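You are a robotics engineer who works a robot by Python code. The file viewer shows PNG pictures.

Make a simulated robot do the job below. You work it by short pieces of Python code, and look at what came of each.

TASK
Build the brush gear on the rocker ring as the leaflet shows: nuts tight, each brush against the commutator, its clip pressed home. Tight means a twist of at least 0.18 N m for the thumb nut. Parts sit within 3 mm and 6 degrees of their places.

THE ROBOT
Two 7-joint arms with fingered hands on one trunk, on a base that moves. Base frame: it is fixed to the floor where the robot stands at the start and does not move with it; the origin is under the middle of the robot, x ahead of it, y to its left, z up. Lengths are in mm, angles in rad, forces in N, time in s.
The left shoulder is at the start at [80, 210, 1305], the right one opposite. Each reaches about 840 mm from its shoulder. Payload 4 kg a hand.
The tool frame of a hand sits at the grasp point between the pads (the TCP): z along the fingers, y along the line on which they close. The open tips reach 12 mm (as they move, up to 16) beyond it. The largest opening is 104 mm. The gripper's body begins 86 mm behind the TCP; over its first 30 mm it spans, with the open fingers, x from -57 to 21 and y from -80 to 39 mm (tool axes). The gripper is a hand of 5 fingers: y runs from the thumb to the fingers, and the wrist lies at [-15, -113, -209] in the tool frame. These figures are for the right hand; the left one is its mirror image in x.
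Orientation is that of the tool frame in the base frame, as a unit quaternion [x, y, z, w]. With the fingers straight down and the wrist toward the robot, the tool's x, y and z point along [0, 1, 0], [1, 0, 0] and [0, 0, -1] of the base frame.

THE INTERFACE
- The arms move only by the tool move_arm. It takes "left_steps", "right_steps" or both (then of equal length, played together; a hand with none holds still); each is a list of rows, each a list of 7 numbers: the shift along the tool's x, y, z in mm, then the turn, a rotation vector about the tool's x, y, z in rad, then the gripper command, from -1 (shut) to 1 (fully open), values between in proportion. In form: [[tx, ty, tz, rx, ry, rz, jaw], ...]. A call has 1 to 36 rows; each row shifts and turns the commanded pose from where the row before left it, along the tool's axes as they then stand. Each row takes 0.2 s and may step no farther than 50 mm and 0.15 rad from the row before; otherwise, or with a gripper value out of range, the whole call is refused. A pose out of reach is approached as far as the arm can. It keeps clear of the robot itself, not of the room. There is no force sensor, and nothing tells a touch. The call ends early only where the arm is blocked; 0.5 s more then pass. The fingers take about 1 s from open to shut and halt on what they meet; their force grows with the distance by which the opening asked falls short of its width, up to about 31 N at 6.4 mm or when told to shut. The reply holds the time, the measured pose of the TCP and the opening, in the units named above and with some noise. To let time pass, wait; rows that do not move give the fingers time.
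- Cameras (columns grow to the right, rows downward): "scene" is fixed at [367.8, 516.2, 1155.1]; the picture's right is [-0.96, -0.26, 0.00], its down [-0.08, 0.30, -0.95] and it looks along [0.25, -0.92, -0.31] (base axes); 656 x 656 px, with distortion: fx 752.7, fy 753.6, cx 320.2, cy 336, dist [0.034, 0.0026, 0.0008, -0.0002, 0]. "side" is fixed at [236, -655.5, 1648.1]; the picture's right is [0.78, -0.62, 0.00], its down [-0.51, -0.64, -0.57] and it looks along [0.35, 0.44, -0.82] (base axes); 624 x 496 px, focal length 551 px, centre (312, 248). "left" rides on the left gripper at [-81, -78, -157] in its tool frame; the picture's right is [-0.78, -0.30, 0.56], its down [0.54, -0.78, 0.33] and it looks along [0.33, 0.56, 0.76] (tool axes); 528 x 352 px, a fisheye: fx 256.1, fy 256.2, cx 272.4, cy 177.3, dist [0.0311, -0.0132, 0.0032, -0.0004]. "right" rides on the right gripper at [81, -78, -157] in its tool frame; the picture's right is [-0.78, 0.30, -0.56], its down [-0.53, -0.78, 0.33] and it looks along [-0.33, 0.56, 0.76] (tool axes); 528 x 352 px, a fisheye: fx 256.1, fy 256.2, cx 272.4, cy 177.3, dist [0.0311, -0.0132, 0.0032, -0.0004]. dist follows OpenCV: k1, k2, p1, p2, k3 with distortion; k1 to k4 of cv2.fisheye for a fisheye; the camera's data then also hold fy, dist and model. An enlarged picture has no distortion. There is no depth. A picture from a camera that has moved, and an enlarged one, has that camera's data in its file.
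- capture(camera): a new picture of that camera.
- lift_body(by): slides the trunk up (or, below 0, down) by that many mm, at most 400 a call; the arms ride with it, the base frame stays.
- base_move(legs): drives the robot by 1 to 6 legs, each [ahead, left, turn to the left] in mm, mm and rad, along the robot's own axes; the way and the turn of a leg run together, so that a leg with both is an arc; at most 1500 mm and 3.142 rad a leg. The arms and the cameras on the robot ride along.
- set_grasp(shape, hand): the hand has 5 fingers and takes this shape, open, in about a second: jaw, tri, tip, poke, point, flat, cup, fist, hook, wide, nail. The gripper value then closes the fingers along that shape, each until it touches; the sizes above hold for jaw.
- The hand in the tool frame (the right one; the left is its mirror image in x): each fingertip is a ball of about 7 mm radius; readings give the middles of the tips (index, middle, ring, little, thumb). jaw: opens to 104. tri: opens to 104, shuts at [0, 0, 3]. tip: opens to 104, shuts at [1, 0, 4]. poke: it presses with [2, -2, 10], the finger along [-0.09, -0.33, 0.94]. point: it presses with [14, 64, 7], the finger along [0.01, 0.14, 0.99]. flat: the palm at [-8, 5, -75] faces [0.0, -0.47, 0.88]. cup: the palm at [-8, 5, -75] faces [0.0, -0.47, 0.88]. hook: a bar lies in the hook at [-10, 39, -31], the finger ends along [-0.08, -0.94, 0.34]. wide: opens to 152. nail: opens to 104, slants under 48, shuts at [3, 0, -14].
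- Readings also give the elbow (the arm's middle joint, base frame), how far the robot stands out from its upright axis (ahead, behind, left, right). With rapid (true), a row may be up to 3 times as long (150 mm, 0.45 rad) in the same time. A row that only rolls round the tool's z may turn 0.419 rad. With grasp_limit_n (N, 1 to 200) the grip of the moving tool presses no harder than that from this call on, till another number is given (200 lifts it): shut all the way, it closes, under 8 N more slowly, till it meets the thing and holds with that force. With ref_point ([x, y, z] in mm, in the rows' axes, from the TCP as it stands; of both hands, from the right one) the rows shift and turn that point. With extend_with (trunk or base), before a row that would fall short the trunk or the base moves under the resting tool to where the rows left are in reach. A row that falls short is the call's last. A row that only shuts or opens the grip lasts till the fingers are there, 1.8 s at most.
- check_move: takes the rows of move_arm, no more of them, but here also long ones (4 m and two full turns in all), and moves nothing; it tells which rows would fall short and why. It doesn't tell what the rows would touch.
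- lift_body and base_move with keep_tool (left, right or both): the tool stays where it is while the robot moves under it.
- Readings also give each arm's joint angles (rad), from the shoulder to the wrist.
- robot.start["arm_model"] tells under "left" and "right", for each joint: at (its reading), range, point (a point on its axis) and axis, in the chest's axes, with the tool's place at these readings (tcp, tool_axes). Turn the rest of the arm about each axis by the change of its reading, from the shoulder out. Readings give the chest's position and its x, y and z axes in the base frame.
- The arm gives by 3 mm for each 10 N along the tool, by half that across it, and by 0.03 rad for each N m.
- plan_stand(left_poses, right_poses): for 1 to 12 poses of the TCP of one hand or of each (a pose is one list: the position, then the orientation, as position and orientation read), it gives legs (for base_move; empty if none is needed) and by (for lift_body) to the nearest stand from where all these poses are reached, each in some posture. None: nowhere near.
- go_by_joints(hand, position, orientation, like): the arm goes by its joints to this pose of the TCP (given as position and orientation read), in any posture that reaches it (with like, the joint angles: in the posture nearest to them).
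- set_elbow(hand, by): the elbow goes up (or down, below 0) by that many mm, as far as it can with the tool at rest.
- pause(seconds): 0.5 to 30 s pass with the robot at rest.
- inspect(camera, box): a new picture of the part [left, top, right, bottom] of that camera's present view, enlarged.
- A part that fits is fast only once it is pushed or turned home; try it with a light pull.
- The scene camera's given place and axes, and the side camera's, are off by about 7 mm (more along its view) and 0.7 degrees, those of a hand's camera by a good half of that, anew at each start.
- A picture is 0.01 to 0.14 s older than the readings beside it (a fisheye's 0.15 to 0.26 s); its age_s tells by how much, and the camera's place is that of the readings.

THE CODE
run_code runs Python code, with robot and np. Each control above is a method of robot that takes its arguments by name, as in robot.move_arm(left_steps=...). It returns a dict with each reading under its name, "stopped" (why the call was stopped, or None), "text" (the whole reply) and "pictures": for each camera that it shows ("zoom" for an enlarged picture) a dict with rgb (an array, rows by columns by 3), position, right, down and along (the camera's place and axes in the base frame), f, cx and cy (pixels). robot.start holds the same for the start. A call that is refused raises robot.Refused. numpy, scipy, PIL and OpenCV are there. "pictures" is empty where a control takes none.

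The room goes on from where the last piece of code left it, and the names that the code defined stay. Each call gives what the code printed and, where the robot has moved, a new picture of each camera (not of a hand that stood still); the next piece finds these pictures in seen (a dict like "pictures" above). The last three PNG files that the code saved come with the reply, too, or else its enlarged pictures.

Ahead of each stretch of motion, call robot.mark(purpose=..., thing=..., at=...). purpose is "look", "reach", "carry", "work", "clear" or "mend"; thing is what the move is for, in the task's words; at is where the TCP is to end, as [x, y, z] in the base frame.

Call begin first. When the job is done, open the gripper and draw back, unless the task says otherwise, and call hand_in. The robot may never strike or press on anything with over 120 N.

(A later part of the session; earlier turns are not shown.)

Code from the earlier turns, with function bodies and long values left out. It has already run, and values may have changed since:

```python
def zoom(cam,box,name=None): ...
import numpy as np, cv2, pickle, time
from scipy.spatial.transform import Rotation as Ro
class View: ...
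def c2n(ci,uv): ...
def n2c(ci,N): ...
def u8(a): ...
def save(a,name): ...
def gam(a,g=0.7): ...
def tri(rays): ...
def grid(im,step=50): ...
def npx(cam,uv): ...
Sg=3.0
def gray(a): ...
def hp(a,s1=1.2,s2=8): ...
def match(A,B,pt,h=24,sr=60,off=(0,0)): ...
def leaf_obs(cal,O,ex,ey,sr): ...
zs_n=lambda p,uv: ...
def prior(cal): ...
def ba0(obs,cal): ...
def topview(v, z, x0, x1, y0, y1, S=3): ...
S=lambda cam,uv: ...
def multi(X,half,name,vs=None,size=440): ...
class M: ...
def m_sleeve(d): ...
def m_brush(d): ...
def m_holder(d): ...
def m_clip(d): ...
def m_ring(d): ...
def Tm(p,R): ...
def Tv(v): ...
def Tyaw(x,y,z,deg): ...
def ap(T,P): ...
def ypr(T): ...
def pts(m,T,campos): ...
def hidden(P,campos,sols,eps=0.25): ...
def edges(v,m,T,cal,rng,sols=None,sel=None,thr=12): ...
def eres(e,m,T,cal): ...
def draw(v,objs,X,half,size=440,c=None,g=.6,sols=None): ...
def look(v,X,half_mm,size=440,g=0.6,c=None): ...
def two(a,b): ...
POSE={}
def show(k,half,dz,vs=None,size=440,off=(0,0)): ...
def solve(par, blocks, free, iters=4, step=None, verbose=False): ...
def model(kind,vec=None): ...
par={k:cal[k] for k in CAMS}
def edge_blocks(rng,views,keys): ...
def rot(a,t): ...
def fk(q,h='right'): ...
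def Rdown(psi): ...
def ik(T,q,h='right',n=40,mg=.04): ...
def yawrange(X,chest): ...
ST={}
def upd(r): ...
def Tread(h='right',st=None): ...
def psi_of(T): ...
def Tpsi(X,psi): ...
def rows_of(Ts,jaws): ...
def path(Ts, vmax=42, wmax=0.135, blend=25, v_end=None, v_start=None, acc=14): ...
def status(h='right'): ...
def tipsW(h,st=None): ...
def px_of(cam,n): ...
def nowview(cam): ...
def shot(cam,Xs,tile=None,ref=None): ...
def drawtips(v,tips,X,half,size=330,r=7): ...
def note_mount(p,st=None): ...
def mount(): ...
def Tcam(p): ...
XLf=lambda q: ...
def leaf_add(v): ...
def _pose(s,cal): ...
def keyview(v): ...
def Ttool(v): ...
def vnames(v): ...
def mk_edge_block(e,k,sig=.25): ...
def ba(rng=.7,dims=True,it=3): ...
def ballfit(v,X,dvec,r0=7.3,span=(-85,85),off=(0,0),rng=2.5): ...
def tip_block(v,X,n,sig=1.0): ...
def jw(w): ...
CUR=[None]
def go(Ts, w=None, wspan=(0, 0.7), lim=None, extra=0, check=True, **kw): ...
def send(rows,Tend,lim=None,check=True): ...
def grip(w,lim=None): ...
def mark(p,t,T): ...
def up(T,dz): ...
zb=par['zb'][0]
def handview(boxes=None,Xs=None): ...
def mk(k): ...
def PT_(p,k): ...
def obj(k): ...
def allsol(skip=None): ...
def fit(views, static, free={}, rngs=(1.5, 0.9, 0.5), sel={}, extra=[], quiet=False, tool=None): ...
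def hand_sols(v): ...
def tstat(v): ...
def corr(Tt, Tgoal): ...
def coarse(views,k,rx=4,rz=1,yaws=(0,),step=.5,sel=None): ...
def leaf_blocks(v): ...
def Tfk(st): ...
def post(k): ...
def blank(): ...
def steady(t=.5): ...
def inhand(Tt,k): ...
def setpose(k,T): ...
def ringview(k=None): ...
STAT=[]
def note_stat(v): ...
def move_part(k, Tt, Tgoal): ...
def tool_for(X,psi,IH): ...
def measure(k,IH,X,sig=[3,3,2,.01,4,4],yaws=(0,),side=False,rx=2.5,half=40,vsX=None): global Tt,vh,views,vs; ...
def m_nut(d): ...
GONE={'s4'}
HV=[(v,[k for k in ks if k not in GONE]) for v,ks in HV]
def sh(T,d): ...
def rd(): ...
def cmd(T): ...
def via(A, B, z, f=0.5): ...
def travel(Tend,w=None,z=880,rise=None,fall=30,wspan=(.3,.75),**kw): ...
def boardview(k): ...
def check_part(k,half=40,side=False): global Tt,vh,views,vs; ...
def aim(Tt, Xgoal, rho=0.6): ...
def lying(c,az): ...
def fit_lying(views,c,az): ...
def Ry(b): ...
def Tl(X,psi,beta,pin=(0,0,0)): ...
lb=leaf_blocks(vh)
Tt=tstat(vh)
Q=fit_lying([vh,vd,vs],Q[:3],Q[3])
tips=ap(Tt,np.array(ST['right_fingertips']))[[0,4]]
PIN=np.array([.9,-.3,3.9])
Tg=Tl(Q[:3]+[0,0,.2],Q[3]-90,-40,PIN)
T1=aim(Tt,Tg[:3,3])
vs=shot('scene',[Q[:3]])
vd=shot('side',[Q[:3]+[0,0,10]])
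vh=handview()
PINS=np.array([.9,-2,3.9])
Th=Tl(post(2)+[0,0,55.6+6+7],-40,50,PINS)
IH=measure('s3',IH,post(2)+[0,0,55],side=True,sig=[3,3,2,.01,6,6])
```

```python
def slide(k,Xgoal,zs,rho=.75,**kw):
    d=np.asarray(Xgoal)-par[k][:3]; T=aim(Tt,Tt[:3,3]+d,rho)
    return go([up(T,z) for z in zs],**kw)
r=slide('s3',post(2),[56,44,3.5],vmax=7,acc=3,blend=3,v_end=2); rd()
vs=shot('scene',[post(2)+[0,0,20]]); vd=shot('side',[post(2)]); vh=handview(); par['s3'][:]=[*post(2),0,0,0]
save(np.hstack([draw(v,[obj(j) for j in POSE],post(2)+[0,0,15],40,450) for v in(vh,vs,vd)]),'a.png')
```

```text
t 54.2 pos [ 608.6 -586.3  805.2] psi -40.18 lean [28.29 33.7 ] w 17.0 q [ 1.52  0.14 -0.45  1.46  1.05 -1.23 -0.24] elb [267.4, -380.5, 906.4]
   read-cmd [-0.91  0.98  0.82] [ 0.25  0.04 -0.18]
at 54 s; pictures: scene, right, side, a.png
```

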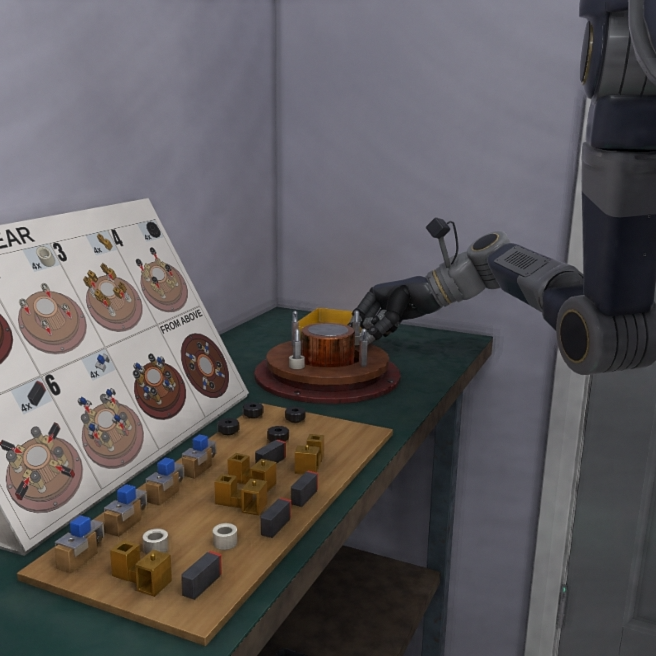

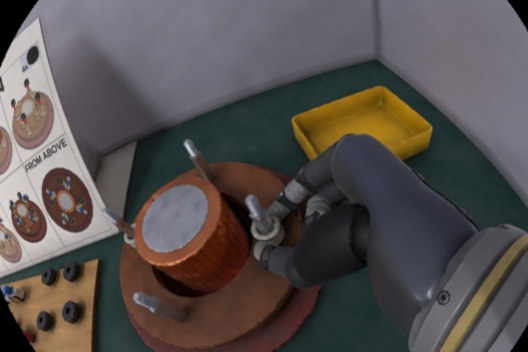

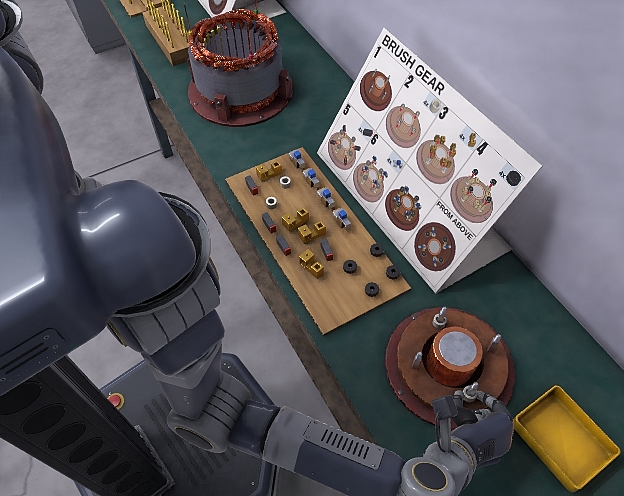

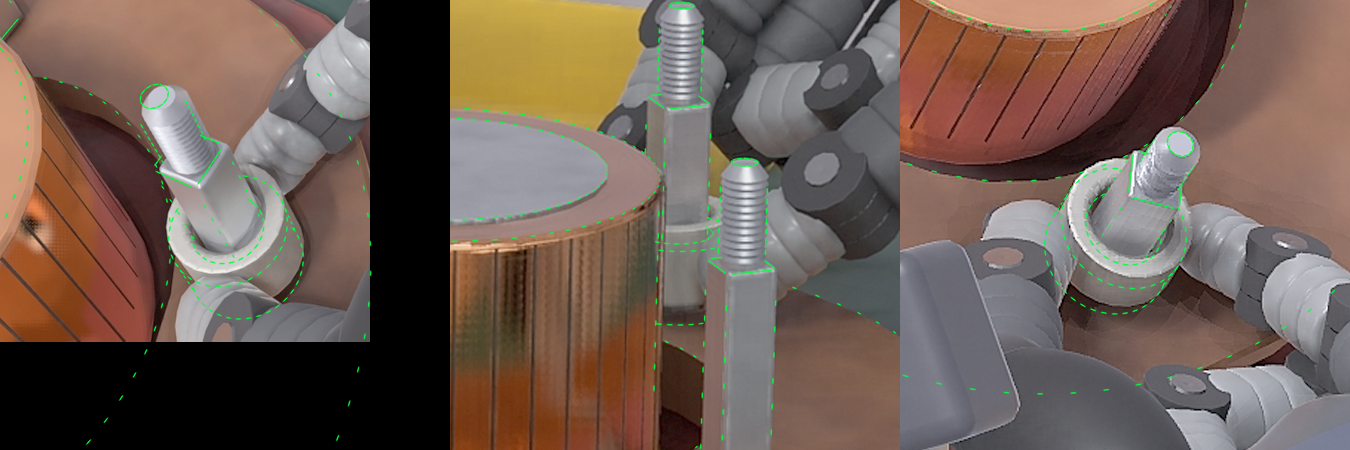

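```python
BIAS=np.array([-1.4,1.4,.3])
mark('clear','insulating sleeve',up(CUR[0],60))
grip(32)
Tg=Tl([*par['s2'][:2],zb+9],75,8,PIN)
mark('reach','insulating sleeve',Tg)
r=go([up(CUR[0],72),Tl([600,-420,905],0,22),Tl([605,-150,880],60,8),cmd(up(Tg,60)),cmd(up(Tg,26))],w=35,wspan=(.3,.7),blend=40); steady()
check_part('s2')
zoom('side',[385,295,525,435],'b.png')
```

```text
t 55.7 pos [ 609.1 -586.8  804.8] psi -40.18 lean [28.29 33.7 ] w 33.5 q [ 1.52  0.14 -0.45  1.46  1.05 -1.23 -0.24] elb [267.4, -380.5, 906.4]
tips [[0.8, 23.5, 4.1], [-9.1, -3.4, -47.8], [-25.0, -5.1, -57.1], [-36.0, -7.7, -64.3], [0.1, -24.4, 3.1]]
t 61.2 pos [607.6 -48.2 808.7] psi 75.03 lean [-7.91  2.08] w 34.7 q [ 0.18  0.64 -1.09  1.38  0.95 -1.16 -0.43] elb [440.7, -405.3, 959.1]
t 61.7 pos [607.6 -48.1 808.8] psi 75.03 lean [-7.91  2.08] w 34.7 q [ 0.18  0.64 -1.09  1.38  0.95 -1.16 -0.43] elb [440.7, -405.3, 959.1]
ri/s1:35,0.27 ri/h1:33,0.09 ri/h2:119,0.08 ri/h3:7,0.07 ri/b1:63,0.12 ri/b2:63,0.12 ri/c3:111,0.09 ri/s2:77,0.08 sc/s2:88,0.06
v19 [ 0.11  0.17 -0.39  1.99 -1.53 -0.47] +- [0.03 0.03 0.07 0.79 0.89 0.33]
s2 [607.66 -49.03 768.53  -0.  ] +- [0.03 0.04 0.04 0.01]
tool [609.02 -47.81 809.05] psi 74.98 lean [-7.82  2.18]  cmd [610.53 -50.52 806.91] psi 75.00  diff [-1.5   2.71  2.14]
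   read-cmd [-2.93  2.42  1.89] [0.02 0.21 0.03]
moved [-0.    0.    0.09 -0.  ]
at 62 s; pictures: scene, right, side, a.png, b.png
```

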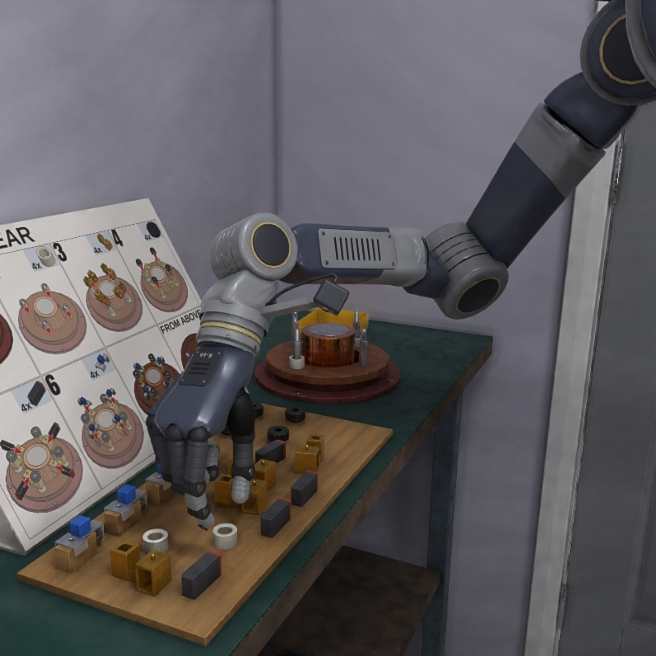

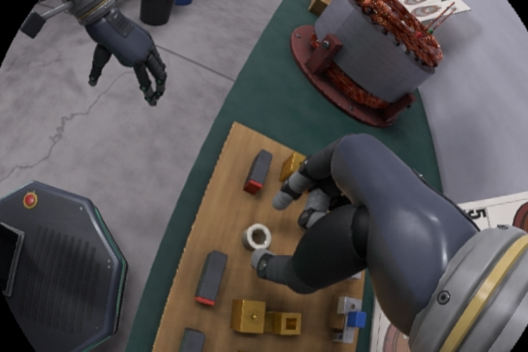

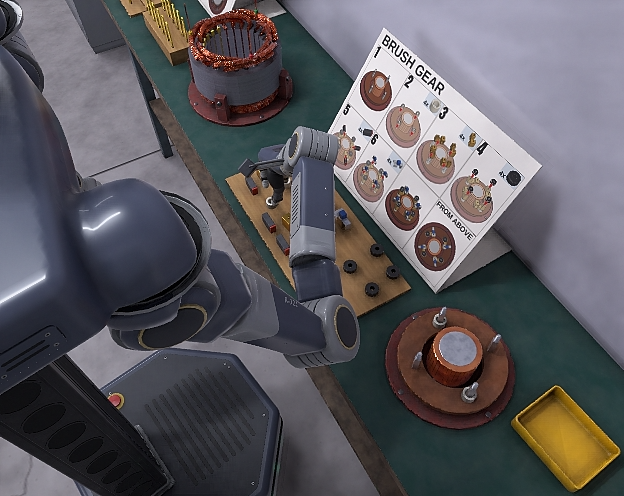

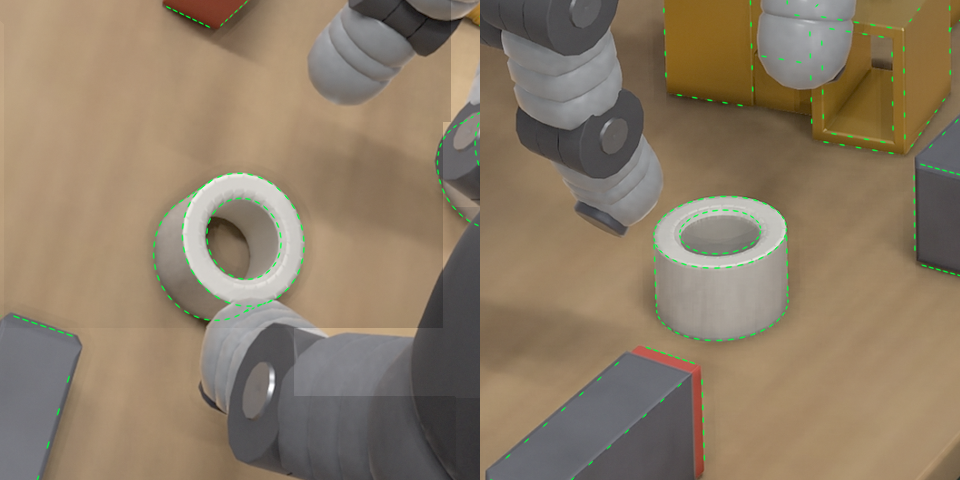

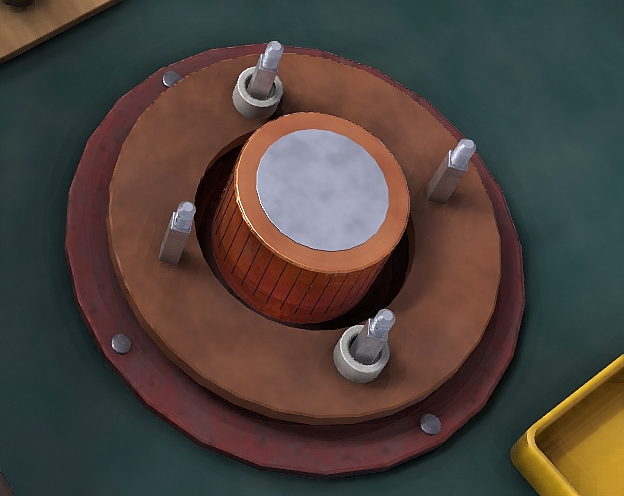

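```python
HV.append((vh,[k for k in POSE if k not in GONE and k!='r'])); GONE.add('s2')
r=go([aim(Tt,Tg[:3,3],.3)],vmax=12,acc=5); rd()
r=grip(0,10)
assert 13<ST['right_width']<22
PINS=np.array([.9,-2,3.9])
Th=Tl(post(1)+[0,0,55.6+5+9],72,8,PINS)
mark('carry','insulating sleeve',up(Th,-58))
r=go([up(CUR[0],70),Tl([595,-300,895],73,8,PINS),cmd(up(Th,25)),cmd(Th)],vmax=38,blend=40); steady(); rd()
def IHup(pin,h,psi,beta,yaw=0): return Tm(pin,(Rdown(psi)@Ry(beta)).T@rot([0,0,1],np.radians(yaw)))@Tm([0,0,-h],np.eye(3))
par['s2']=np.zeros(6)
IH=measure('s2',IHup(PINS,9,72,8),post(1)+[0,0,55],side=True,sig=[3,3,2,.01,6,6]); print('off',par['s2'][:3]-post(1))
```

```text
t 62.9 pos [610.7 -49.4 781.7] psi 75.03 lean [-7.91  2.08] w 34.7 q [ 0.19  0.62 -1.11  1.32  0.96 -1.1  -0.48] elb [434.4, -407.4, 955.6]
   read-cmd [0.14 1.51 1.34] [0.02 0.21 0.03]
t 64.4 pos [610.7 -49.5 781.9] psi 75.03 lean [-7.91  2.08] w 16.8 q [ 0.19  0.62 -1.11  1.32  0.96 -1.1  -0.48] elb [434.4, -407.4, 955.6]
tips [[0.2, 15.8, 4.1], [-8.3, -3.0, -51.6], [-24.5, -6.7, -60.3], [-36.2, -7.7, -65.9], [-0.1, -17.0, 3.5]]
t 68.8 pos [ 581.4 -488.9  865.3] psi 72.25 lean [-7.61  2.35] w 17.2 q [ 1.37  0.81 -1.14  1.45  1.41 -1.78 -1.26] elb [300.5, -567.2, 994.4]
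t 69.3 pos [ 581.4 -488.9  865.3] psi 72.25 lean [-7.61  2.35] w 17.2 q [ 1.37  0.81 -1.14  1.45  1.41 -1.78 -1.26] elb [300.5, -567.2, 994.4]
   read-cmd [-0.63  1.6   0.06] [-0.09  0.02  0.25]
coarse s2 [-0.5  1.5 -0.5] 0
ri/s4:11,0.13 ri/n1:85,0.11 ri/n2:15,0.12 ri/n3:84,0.11 ri/n4:81,0.09 ri/h3:32,0.09 ri/h4:93,0.07 ri/b4:65,0.19 ri/c3:13,0.09 ri/c4:92,0.09 ri/r:322,0.09 ri/s3:73,0.06 ri/s2:78,0.12 sc/s2:62,0.09 si/s2:78,0.10
v20 [-0.96  0.85 -0.26  2.59 -0.48 -0.48] +- [0.03 0.02 0.05 0.16 0.32 0.1 ]
s2 [ 579.67 -488.02  852.22    0.26   -0.73    0.17] +- [0.05 0.06 0.04 0.01 0.25 0.25]
tool [ 581.88 -487.79  865.39] psi 72.26 lean [-7.46  2.46]  cmd [ 582.03 -490.5   865.24] psi 72.00  diff [-0.15  2.71  0.15]
in hand [ 0.2  -0.91 13.32]
off [ 1.03  2.54 60.02]
at 69 s; pictures: scene, right, side, a.png
```

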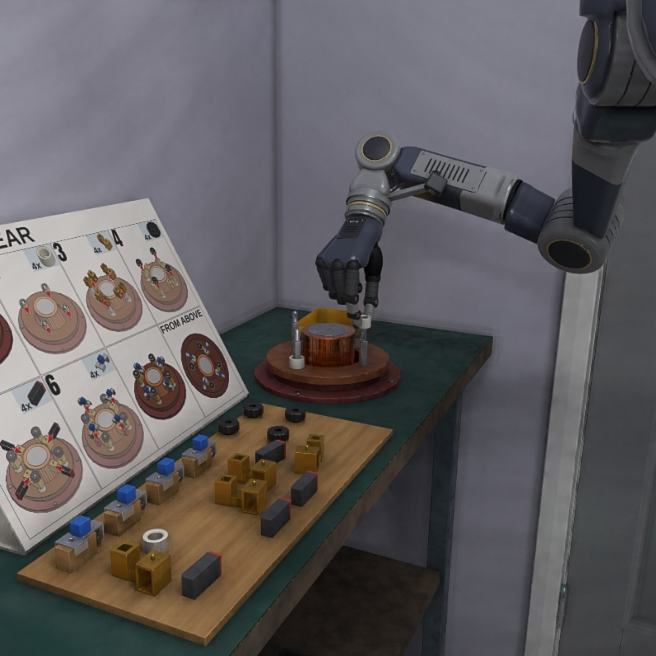

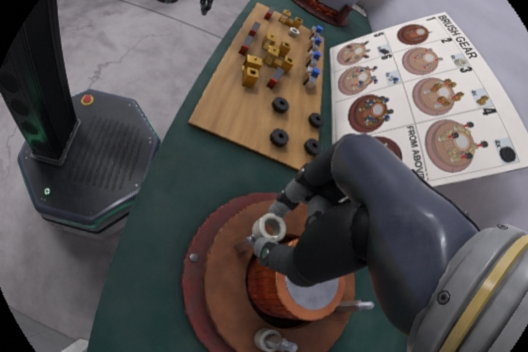

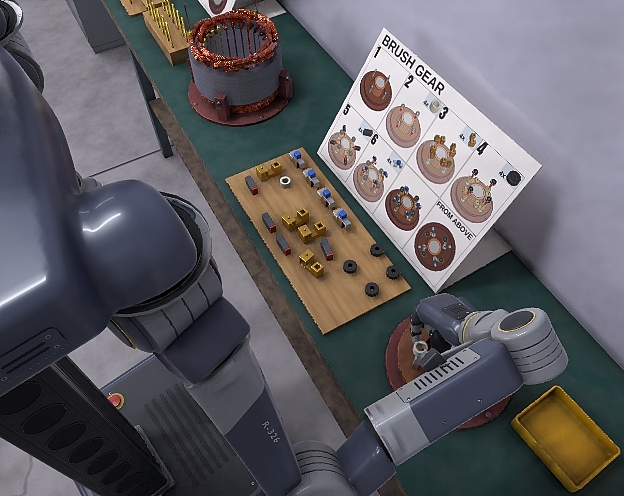

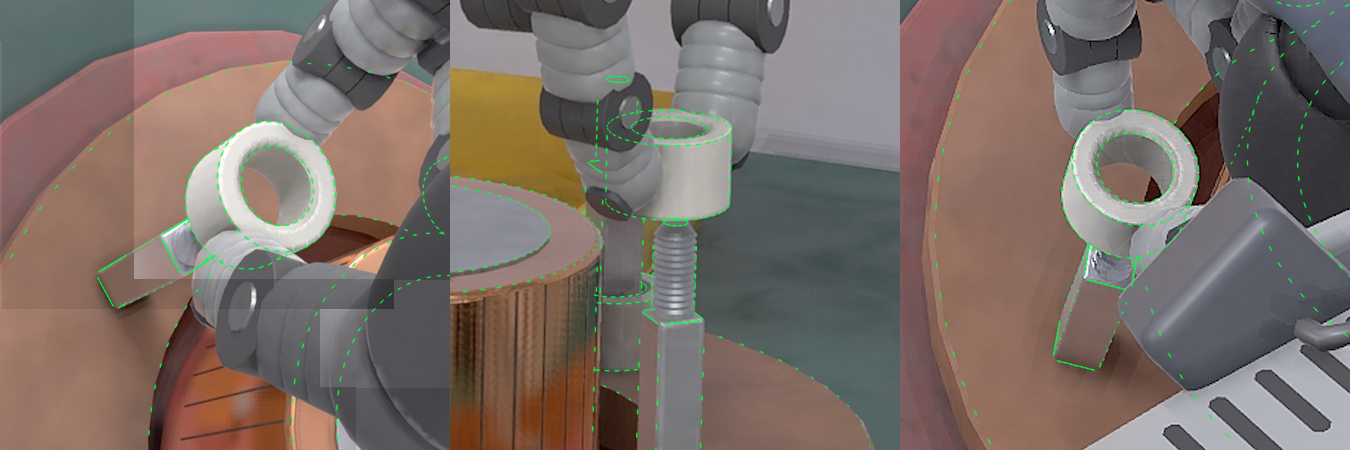

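```python
def fitbias(show=False):
    A=np.vstack([np.hstack([np.eye(3),c[:3,:3]]) for c,t,_,_ in STAT]+[np.hstack([np.zeros((3,3)),np.eye(3)*.5])]); y=np.concatenate([(t[:3,3]-c[:3,3]) for c,t,_,_ in STAT]+[np.zeros(3)])
    x=np.linalg.lstsq(A,y,rcond=None)[0]; BT[:]=x
    if show:
        print('bias',x)
        for (c,t,rd_,s_),e in zip(STAT,(y-A@x)[:-3].reshape(-1,3)): print(s_['t'],c[:3,3],round(psi_of(c)),e,'read-true',rd_[:3,3]-t[:3,3],'rot',np.degrees(Ro.from_matrix(t[:3,:3]@c[:3,:3].T).as_rotvec()))
BT=np.zeros(6)
def bias(T): return BT[:3]+T[:3,:3]@BT[3:]
def cmd(T): return sh(T,-bias(T))
def aim(Tt,Xgoal,rho=.4):
    d=Tt[:3,3]-CUR[0][:3,3]; T=CUR[0].copy(); T[:3,3]=np.asarray(Xgoal)-(rho*d+(1-rho)*bias(T)); return T
fitbias(True)
HV.append((vh,[k for k in POSE if k not in GONE])); leaf_add(vh)
r=slide('s2',post(1),[56,44,3],rho=.5,vmax=7,acc=3,blend=3,v_end=2); rd()
vs=shot('scene',[post(1)+[0,0,20]]); vh=handview(); par['s2'][:]=[*post(1),0,0,0]
save(np.hstack([draw(v,[obj(j) for j in POSE],post(1)+[0,0,25],45,500) for v in(vh,vs)]),'a.png')
```

```text
bias [-2.18  2.52  0.48 -1.43  0.32 -0.01]
18.8 [ 669.37 -457.36  866.39] 15 [-0.76  1.35 -1.72] read-true [ 1.   -0.31  0.14] rot [ 0.12  0.03 -0.05]
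20.7 [ 671.27 -460.35  849.3 ] 4 [-0.27 -0.87 -0.71] read-true [ 1.26 -0.5   0.02] rot [-0.05  0.27  0.22]
20.7 [ 671.27 -460.35  849.3 ] 4 [ 0.01 -0.89 -0.55] read-true [ 0.98 -0.49 -0.14] rot [-0.09  0.21  0.3 ]
22.0 [ 671.12 -458.05  846.3 ] 4 [ 0.33  0.11 -0.2 ] read-true [-0.98 -0.19 -0.39] rot [-0.07  0.22  0.31]
30.1 [ 591.23 -324.88  805.77] 94 [ 0.86 -0.02  1.99] read-true [-0.61 -1.34  0.25] rot [0.07 0.08 0.27]
43.3 [ 649.07 -386.9   801.36] -7 [ 0.33 -0.31 -0.56] read-true [ 1.2  -0.68 -1.1 ] rot [-0.23  0.07  0.13]
51.2 [ 610.24 -585.34  862.32] -40 [-0.33  0.07  0.03] read-true [ 1.23 -0.34  0.96] rot [ 0.1   0.13 -0.22]
61.7 [610.53 -50.52 806.91] 75 [-0.77  0.24  1.85] read-true [-1.42 -0.29 -0.25] rot [ 0.11  0.12 -0.02]
69.3 [ 582.03 -490.5   865.24] 72 [ 0.59  0.32 -0.14] read-true [-0.48 -1.11 -0.09] rot [ 0.03 -0.13  0.26]
t 71.8 pos [ 581.3 -492.8  809. ] psi 71.98 lean [-7.56  2.7 ] w 17.2 q [ 1.38  0.74 -1.2   1.34  1.34 -1.69 -1.39] elb [292.5, -555.6, 978.2]
   read-cmd [0.01 0.08 0.85] [ 0.24 -0.02 -0.02]
at 72 s; pictures: scene, right, side, a.png
```

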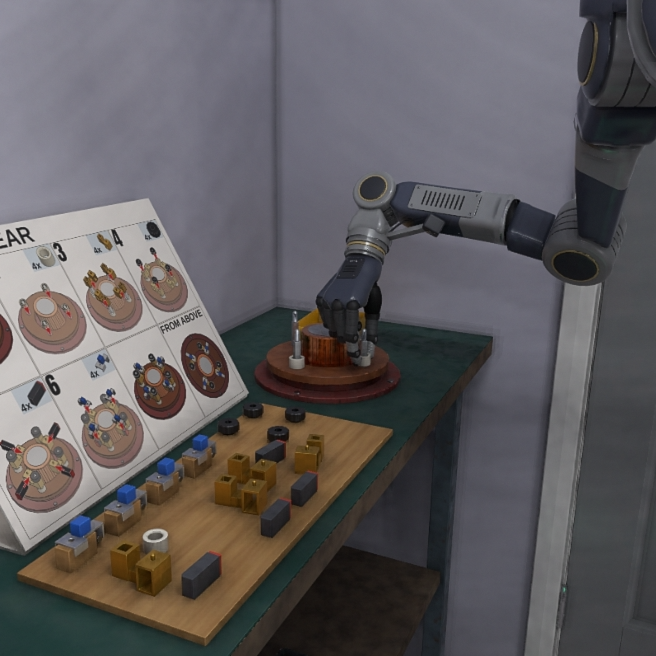

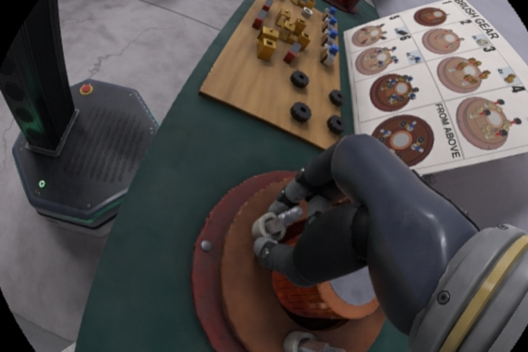

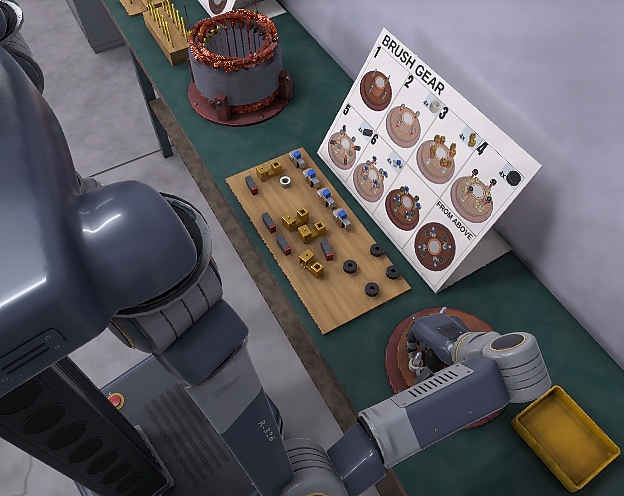

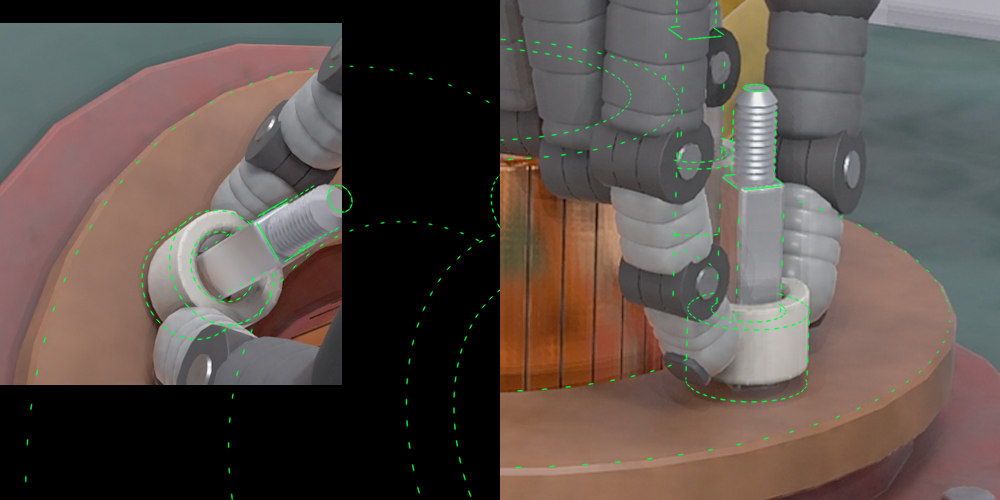

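```python
mark('clear','insulating sleeve',up(CUR[0],60))
grip(32)
Tg=Tl([*par['s1'][:2],zb+9],38,8,PIN)
mark('reach','insulating sleeve',Tg)
r=go([up(CUR[0],72),Tl([615,-290,895],55,8),cmd(up(Tg,65)),cmd(up(Tg,30))],w=35,wspan=(.3,.7),blend=40); steady()
check_part('s1')
```

```text
t 73.3 pos [ 581.6 -492.9  809.2] psi 71.98 lean [-7.56  2.7 ] w 32.2 q [ 1.38  0.74 -1.2   1.34  1.34 -1.69 -1.39] elb [292.5, -555.6, 978.2]
tips [[0.1, 23.0, 3.9], [-9.3, -4.8, -48.0], [-24.7, -5.9, -57.3], [-36.8, -8.0, -64.1], [-0.1, -23.8, 3.5]]
t 77.7 pos [662.6 -22.  813.7] psi 37.91 lean [-5.12  6.19] w 34.5 q [ 0.08  0.7  -1.16  1.37  0.5  -1.03  0.46] elb [462.5, -388.1, 970.6]
t 78.2 pos [662.5 -21.9 813.7] psi 37.91 lean [-5.12  6.19] w 34.5 q [ 0.08  0.7  -1.16  1.37  0.5  -1.03  0.46] elb [462.5, -388.1, 970.6]
ri/h1:127,0.06 ri/h2:7,0.11 ri/b1:63,0.14 ri/c1:49,0.09 ri/c2:9,0.09 ri/c3:60,0.06 ri/c4:5,0.12 ri/s1:76,0.07 sc/s1:82,0.06
v22 [-1.87 -0.66  0.7   2.91  0.27  0.17] +- [0.04 0.04 0.08 0.83 1.34 0.41]
s1 [663.53 -22.56 768.55   0.  ] +- [0.04 0.04 0.05 0.01]
tool [662.35 -22.48 812.86] psi 37.98 lean [-5.11  6.33]  cmd [665.74 -25.19 810.92] psi 38.00  diff [-3.39  2.72  1.94]
   read-cmd [-3.24  3.29  2.78] [-0.1   0.22 -0.09]
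moved [-0.03  0.08  0.11 -0.  ]
at 78 s; pictures: scene, right, side, a.png
```

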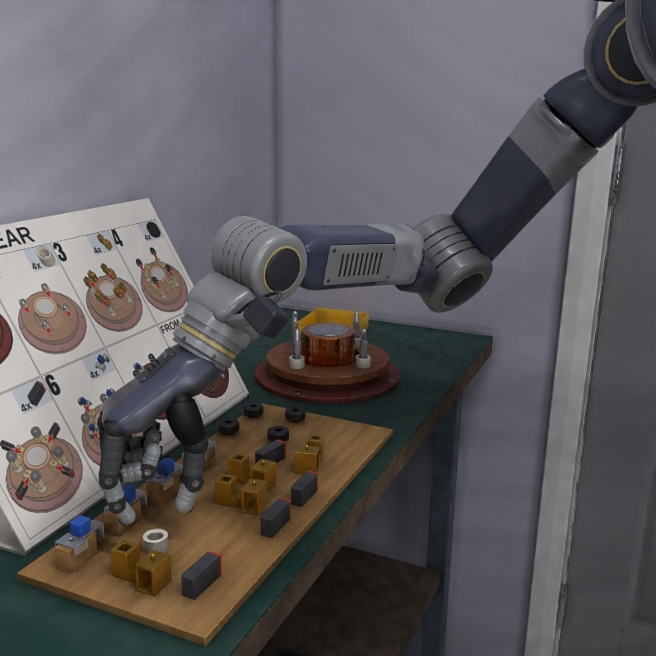

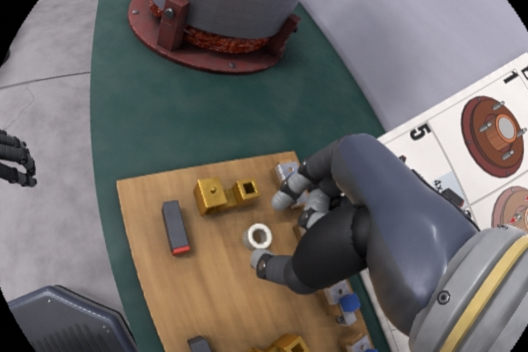

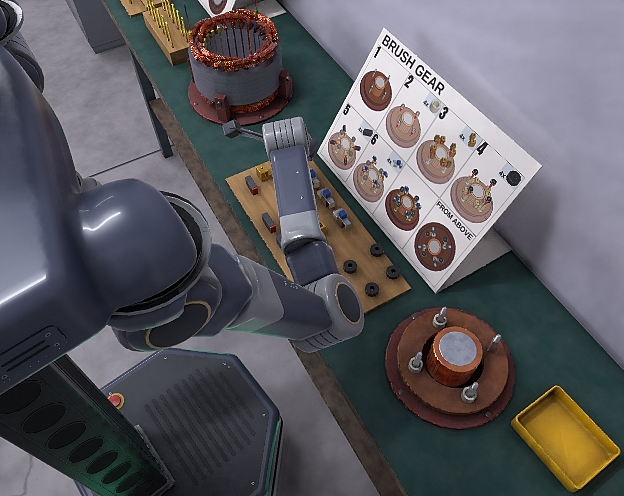

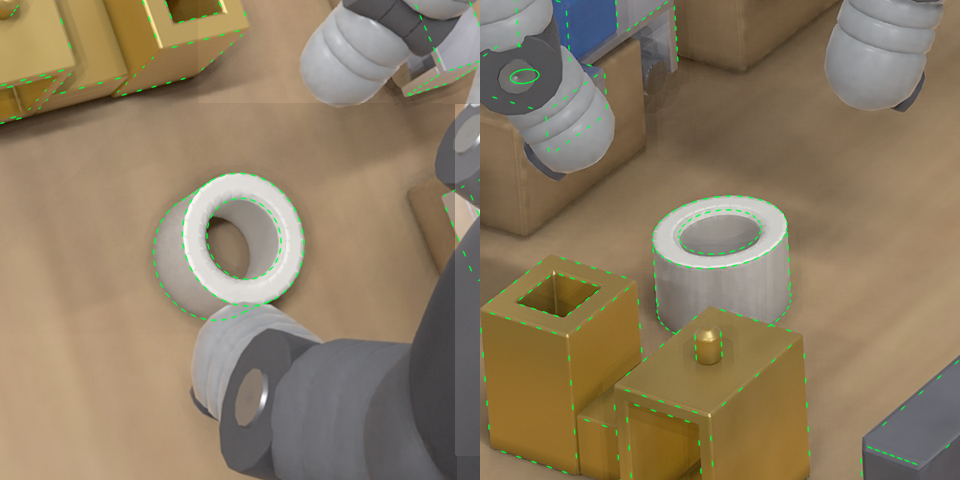

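```python
HV.append((vh,[k for k in POSE if k not in GONE and k!='r'])); GONE.add('s1')
r=go([aim(Tt,Tg[:3,3],.5)],vmax=12,acc=5); rd()
r=grip(0,10)
assert 13<ST['right_width']<22
PINS=np.array([.9,-1.3,3.9])
Th=Tl(post(3)+[0,0,55.6+5+9],40,8,PINS)
mark('carry','insulating sleeve',up(Th,-58))
r=go([up(CUR[0],75),Tl([655,-330,897],39,8,PINS),cmd(up(Th,28)),cmd(Th)],vmax=38,blend=40); steady(); rd()
par['s1']=np.zeros(6)
IH=measure('s1',IHup(PINS,9,40,8),post(3)+[0,0,55],sig=[3,3,2,.01,6,6]); print('off',par['s1'][:3]-post(3))
```

```text
t 79.3 pos [664.1 -24.8 782.3] psi 37.92 lean [-5.22  6.24] w 34.5 q [ 0.08  0.66 -1.17  1.3   0.48 -0.95  0.43] elb [451.5, -388.2, 964.0]
   read-cmd [-2.81  0.95  2.2 ] [-0.05  0.32 -0.08]
t 80.8 pos [664.2 -24.3 782.1] psi 37.91 lean [-5.07  6.29] w 16.2 q [ 0.08  0.66 -1.16  1.3   0.48 -0.95  0.44] elb [451.5, -388.2, 964.0]
tips [[-0.5, 13.7, 4.2], [-8.6, -3.3, -52.4], [-24.1, -7.3, -60.2], [-35.9, -7.8, -65.9], [-0.7, -18.3, 3.2]]
t 85.6 pos [ 700.2 -549.9  866.9] psi 39.70 lean [-5.11  6.06] w 15.4 q [ 1.13  0.91 -0.91  1.11  1.29 -1.48 -0.96] elb [358.9, -569.3, 1009.8]
t 86.1 pos [ 700.2 -549.9  866.9] psi 39.70 lean [-5.11  6.06] w 15.3 q [ 1.13  0.91 -0.91  1.11  1.29 -1.48 -0.96] elb [358.9, -569.3, 1009.8]
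   read-cmd [-2.    0.68  1.65] [-0.07  0.02 -0.3 ]
coarse s1 [-0.5  0.5 -1. ] 0
ri/s2:76,0.15 ri/s4:76,0.21 ri/n1:84,0.10 ri/n2:84,0.10 ri/n3:84,0.09 ri/n4:84,0.06 ri/h2:22,0.13 ri/h3:124,0.06 ri/h4:109,0.11 ri/b3:8,0.06 ri/b4:62,0.17 ri/c3:45,0.11 ri/c4:100,0.11 ri/r:507,0.09 ri/s3:74,0.09 ri/s1:76,0.13 sc/s1:78,0.11
v23 [-0.51  1.09 -0.52  0.25  0.47  0.46] +- [0.02 0.02 0.05 0.14 0.31 0.06]
s1 [ 698.28 -547.82  853.29   -0.21   -0.76    1.09] +- [0.07 0.07 0.04 0.01 0.29 0.29]
tool [ 700.86 -548.18  866.94] psi 39.79 lean [-5.24  6.02]  cmd [ 702.2  -550.58  865.25] psi 40.00  diff [-1.34  2.4   1.68]
in hand [ 0.01 -1.71 13.79]
off [-0.98  0.85 61.09]
at 86 s; pictures: scene, right, side, a.png
```

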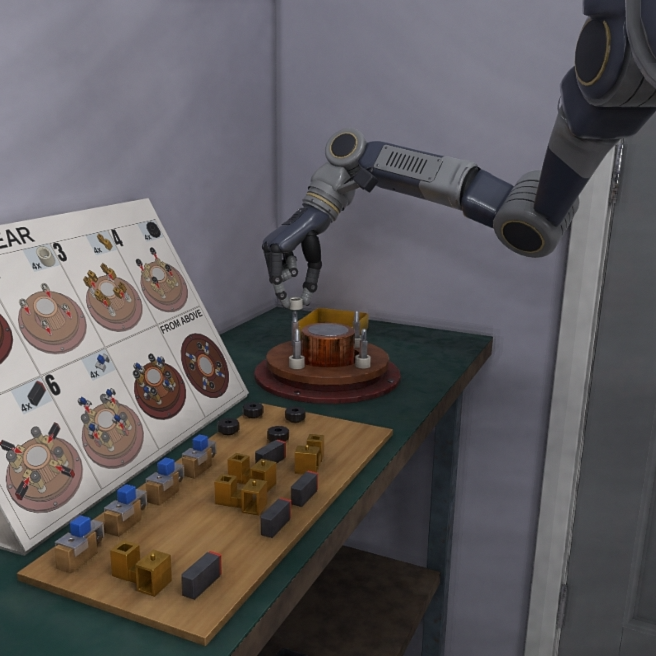

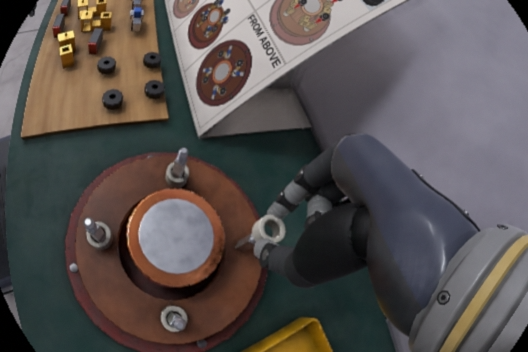

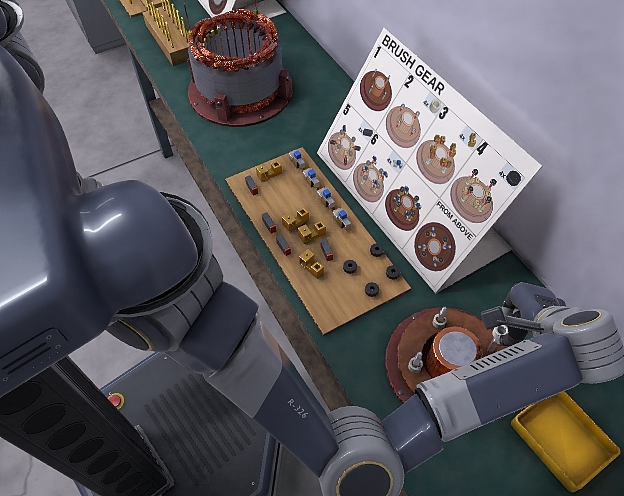

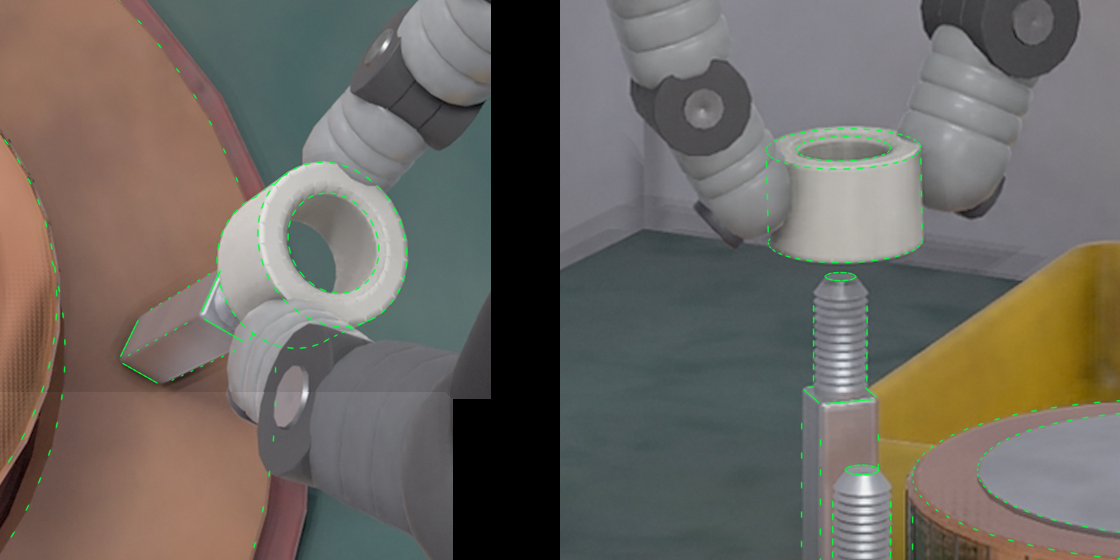

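```python
HV.append((vh,[k for k in POSE if k not in GONE])); leaf_add(vh); fitbias()
r=slide('s1',post(3),[56,44,2.5],rho=.5,vmax=7,acc=3,blend=3,v_end=2); rd()
vs=shot('scene',[post(3)+[0,0,20]]); vh=handview(); par['s1'][:]=[*post(3),0,0,0]
save(np.hstack([draw(v,[obj(j) for j in POSE],post(3)+[0,0,25],45,500) for v in(vh,vs)]),'a.png')
```

```text
t 88.6 pos [ 701.4 -550.6  808.3] psi 39.70 lean [-5.11  6.06] w 15.0 q [ 1.11  0.84 -0.94  0.99  1.28 -1.38 -1.08] elb [358.3, -558.2, 1000.0]
   read-cmd [-1.78  0.57  1.08] [-0.07  0.02 -0.3 ]
at 89 s; pictures: scene, right, side, a.png
```

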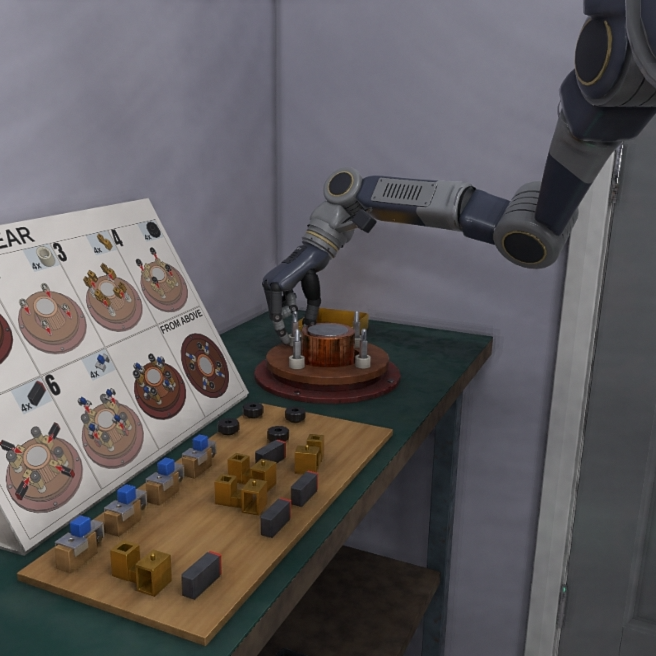

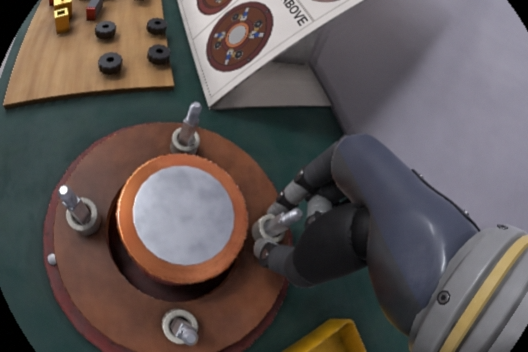

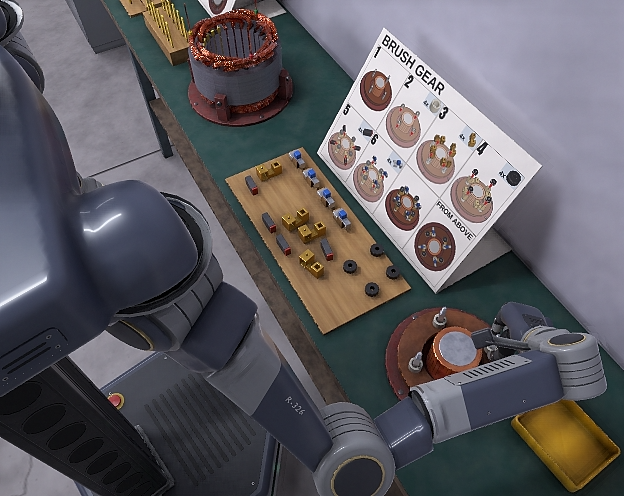

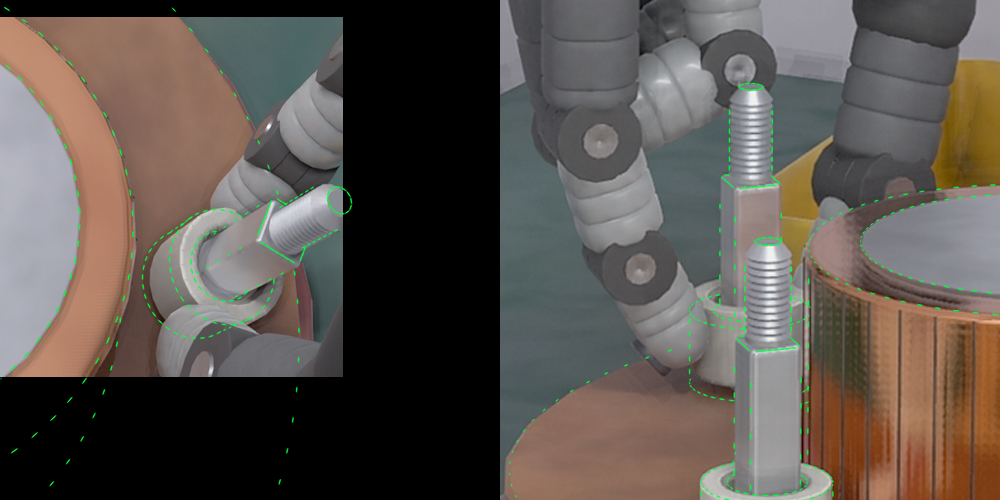

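```python
mark('clear','insulating sleeve',up(CUR[0],60))
grip(32)
GONE|={'s1','s2','s3','s4'}
HV=[(v,[k for k in ks if k not in GONE]) for v,ks in HV]
ba(.5,it=3); zb=par['zb'][0]; ZR=par['r'][2]
for k,i in(('s4',0),('s2',1),('s3',2),('s1',3)): par[k][:]=[*post(i),0,0,0]
PH=np.array([-2,-16.2,17])
def grasp_pose(k,pt,dpsi,beta=0,pin=None): return Tl(ap(PT_(par,k),pt),(par[k][3]+dpsi+180)%360-180,beta,PIN if pin is None else pin)
PIN=np.array([.9,-.6,3.9])
Tg=grasp_pose('h4',PH,-90); print(Tg[:3,3],psi_of(Tg))
mark('reach','brush holder',Tg)
r=go([up(CUR[0],75),Tl([640,-400,895],65,4),cmd(up(Tg,65)),cmd(up(Tg,28))],w=62,wspan=(.3,.7),blend=40); steady()
check_part('h4',half=45); print(ST['right_fingertips'])
```

```text
t 90.1 pos [ 701.4 -550.6  808.5] psi 39.70 lean [-5.11  6.06] w 34.9 q [ 1.11  0.84 -0.94  0.99  1.28 -1.38 -1.08] elb [358.3, -558.2, 1000.0]
tips [[0.3, 22.3, 3.9], [-9.5, -3.9, -47.6], [-26.3, -5.8, -55.4], [-36.1, -9.0, -63.4], [0.3, -23.6, 2.9]]
scene [ 3.18 -3.87  5.15] [ 0.62 -0.21 -0.85] +- [0.77 0.44 0.79]
side [ -0.36  -0.4  -15.29] [-0.31 -0.22  0.32] +- [0.58 0.43 0.79]
left [-0.13 -3.91  2.36] [ 0.22 -0.14  0.09] +- [0.91 0.88 0.8 ]
right [-2.53 -1.9   0.98] [ 0.31 -0.16  0.08] +- [0.42 0.4  0.38]
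ring [ 639.61 -520.59  791.59   35.81] [0.38 0.4  0.45 0.08] zb [767.79]
scene   edge 0.083 leaf 0.049
side   edge 0.082 leaf 0.059
left v1 [ 0.21 -0.08  0.02  0.93 -1.05 -0.73] edge 0.091 leaf 0.059
right v2 [-0.23 -0.09  1.07 -1.74 -0.31  1.86] edge 0.091 leaf 0.061
right v3 [ 0.58 -0.22 -0.59  0.16  0.65  0.51] edge 0.090 leaf 0.058
right v6 [ 0.27  0.74 -0.21  1.62  0.45 -1.12] edge 0.063 leaf 0.029
right v11 [ 0.1  -1.01 -0.4  -0.06  1.71 -0.93] edge 0.091 leaf 0.000
right v13 [-0.21  0.71 -0.11 -0.02  2.22  0.7 ] edge 0.067 leaf 0.000
right v15 [ 0.11  0.65  1.09 -0.89  0.03  0.34] edge 0.095 leaf 0.027
right v19 [ 0.52  0.07 -0.52  0.97 -1.62 -0.5 ] edge 0.079 leaf 0.000
right v20 [-0.86 -0.11 -0.31  1.5  -0.66 -0.6 ] edge 0.092 leaf 0.114
right v22 [-1.28 -0.42  0.47  1.6   0.19 -0.  ] edge 0.081 leaf 0.000
right v23 [-0.17  0.16 -0.59 -0.43  0.71  0.45] edge 0.084 leaf 0.117
[ 578.06 -220.47  788.71] 96.27532190877565
t 94.0 pos [ 579.9 -222.2  818.2] psi 96.07 lean [-0.23 -0.01] w 59.2 q [ 0.88  0.58 -1.34  1.66  1.16 -1.48 -1.1 ] elb [366.5, -492.5, 950.6]
t 94.5 pos [ 580.  -222.1  818.2] psi 96.07 lean [-0.23 -0.01] w 59.2 q [ 0.88  0.58 -1.34  1.66  1.16 -1.48 -1.1 ] elb [366.5, -492.5, 950.6]
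ri/n1:82,0.06 ri/n3:74,0.09 ri/h2:12,0.05 ri/h3:65,0.11 ri/b1:53,0.03 ri/b2:63,0.06 ri/b3:63,0.09 ri/b4:34,0.18 ri/h4:131,0.07 sc/h4:107,0.10
v25 [-0.44 -0.94  0.76  0.97  0.06 -1.89] +- [0.04 0.03 0.07 0.46 0.66 0.21]
h4 [ 576.94 -237.56  767.74 -173.7 ] +- [0.04 0.04 0.04 0.07]
tool [ 580.53 -222.41  818.82] psi 96.11 lean [-0.18  0.03]  cmd [ 579.27 -223.51  815.97] psi 96.28  diff [1.26 1.1  2.85]
   read-cmd [0.73 1.41 2.23] [-0.01  0.23 -0.2 ]
moved [-0.07 -0.08 -0.07  0.02]
[[-0.3, 37.9, 4.3], [-9.0, -2.5, -47.2], [-25.1, -7.0, -56.6], [-36.6, -9.3, -61.9], [-0.2, -38.9, 2.9]]
at 95 s; pictures: scene, right, side, a.png
```

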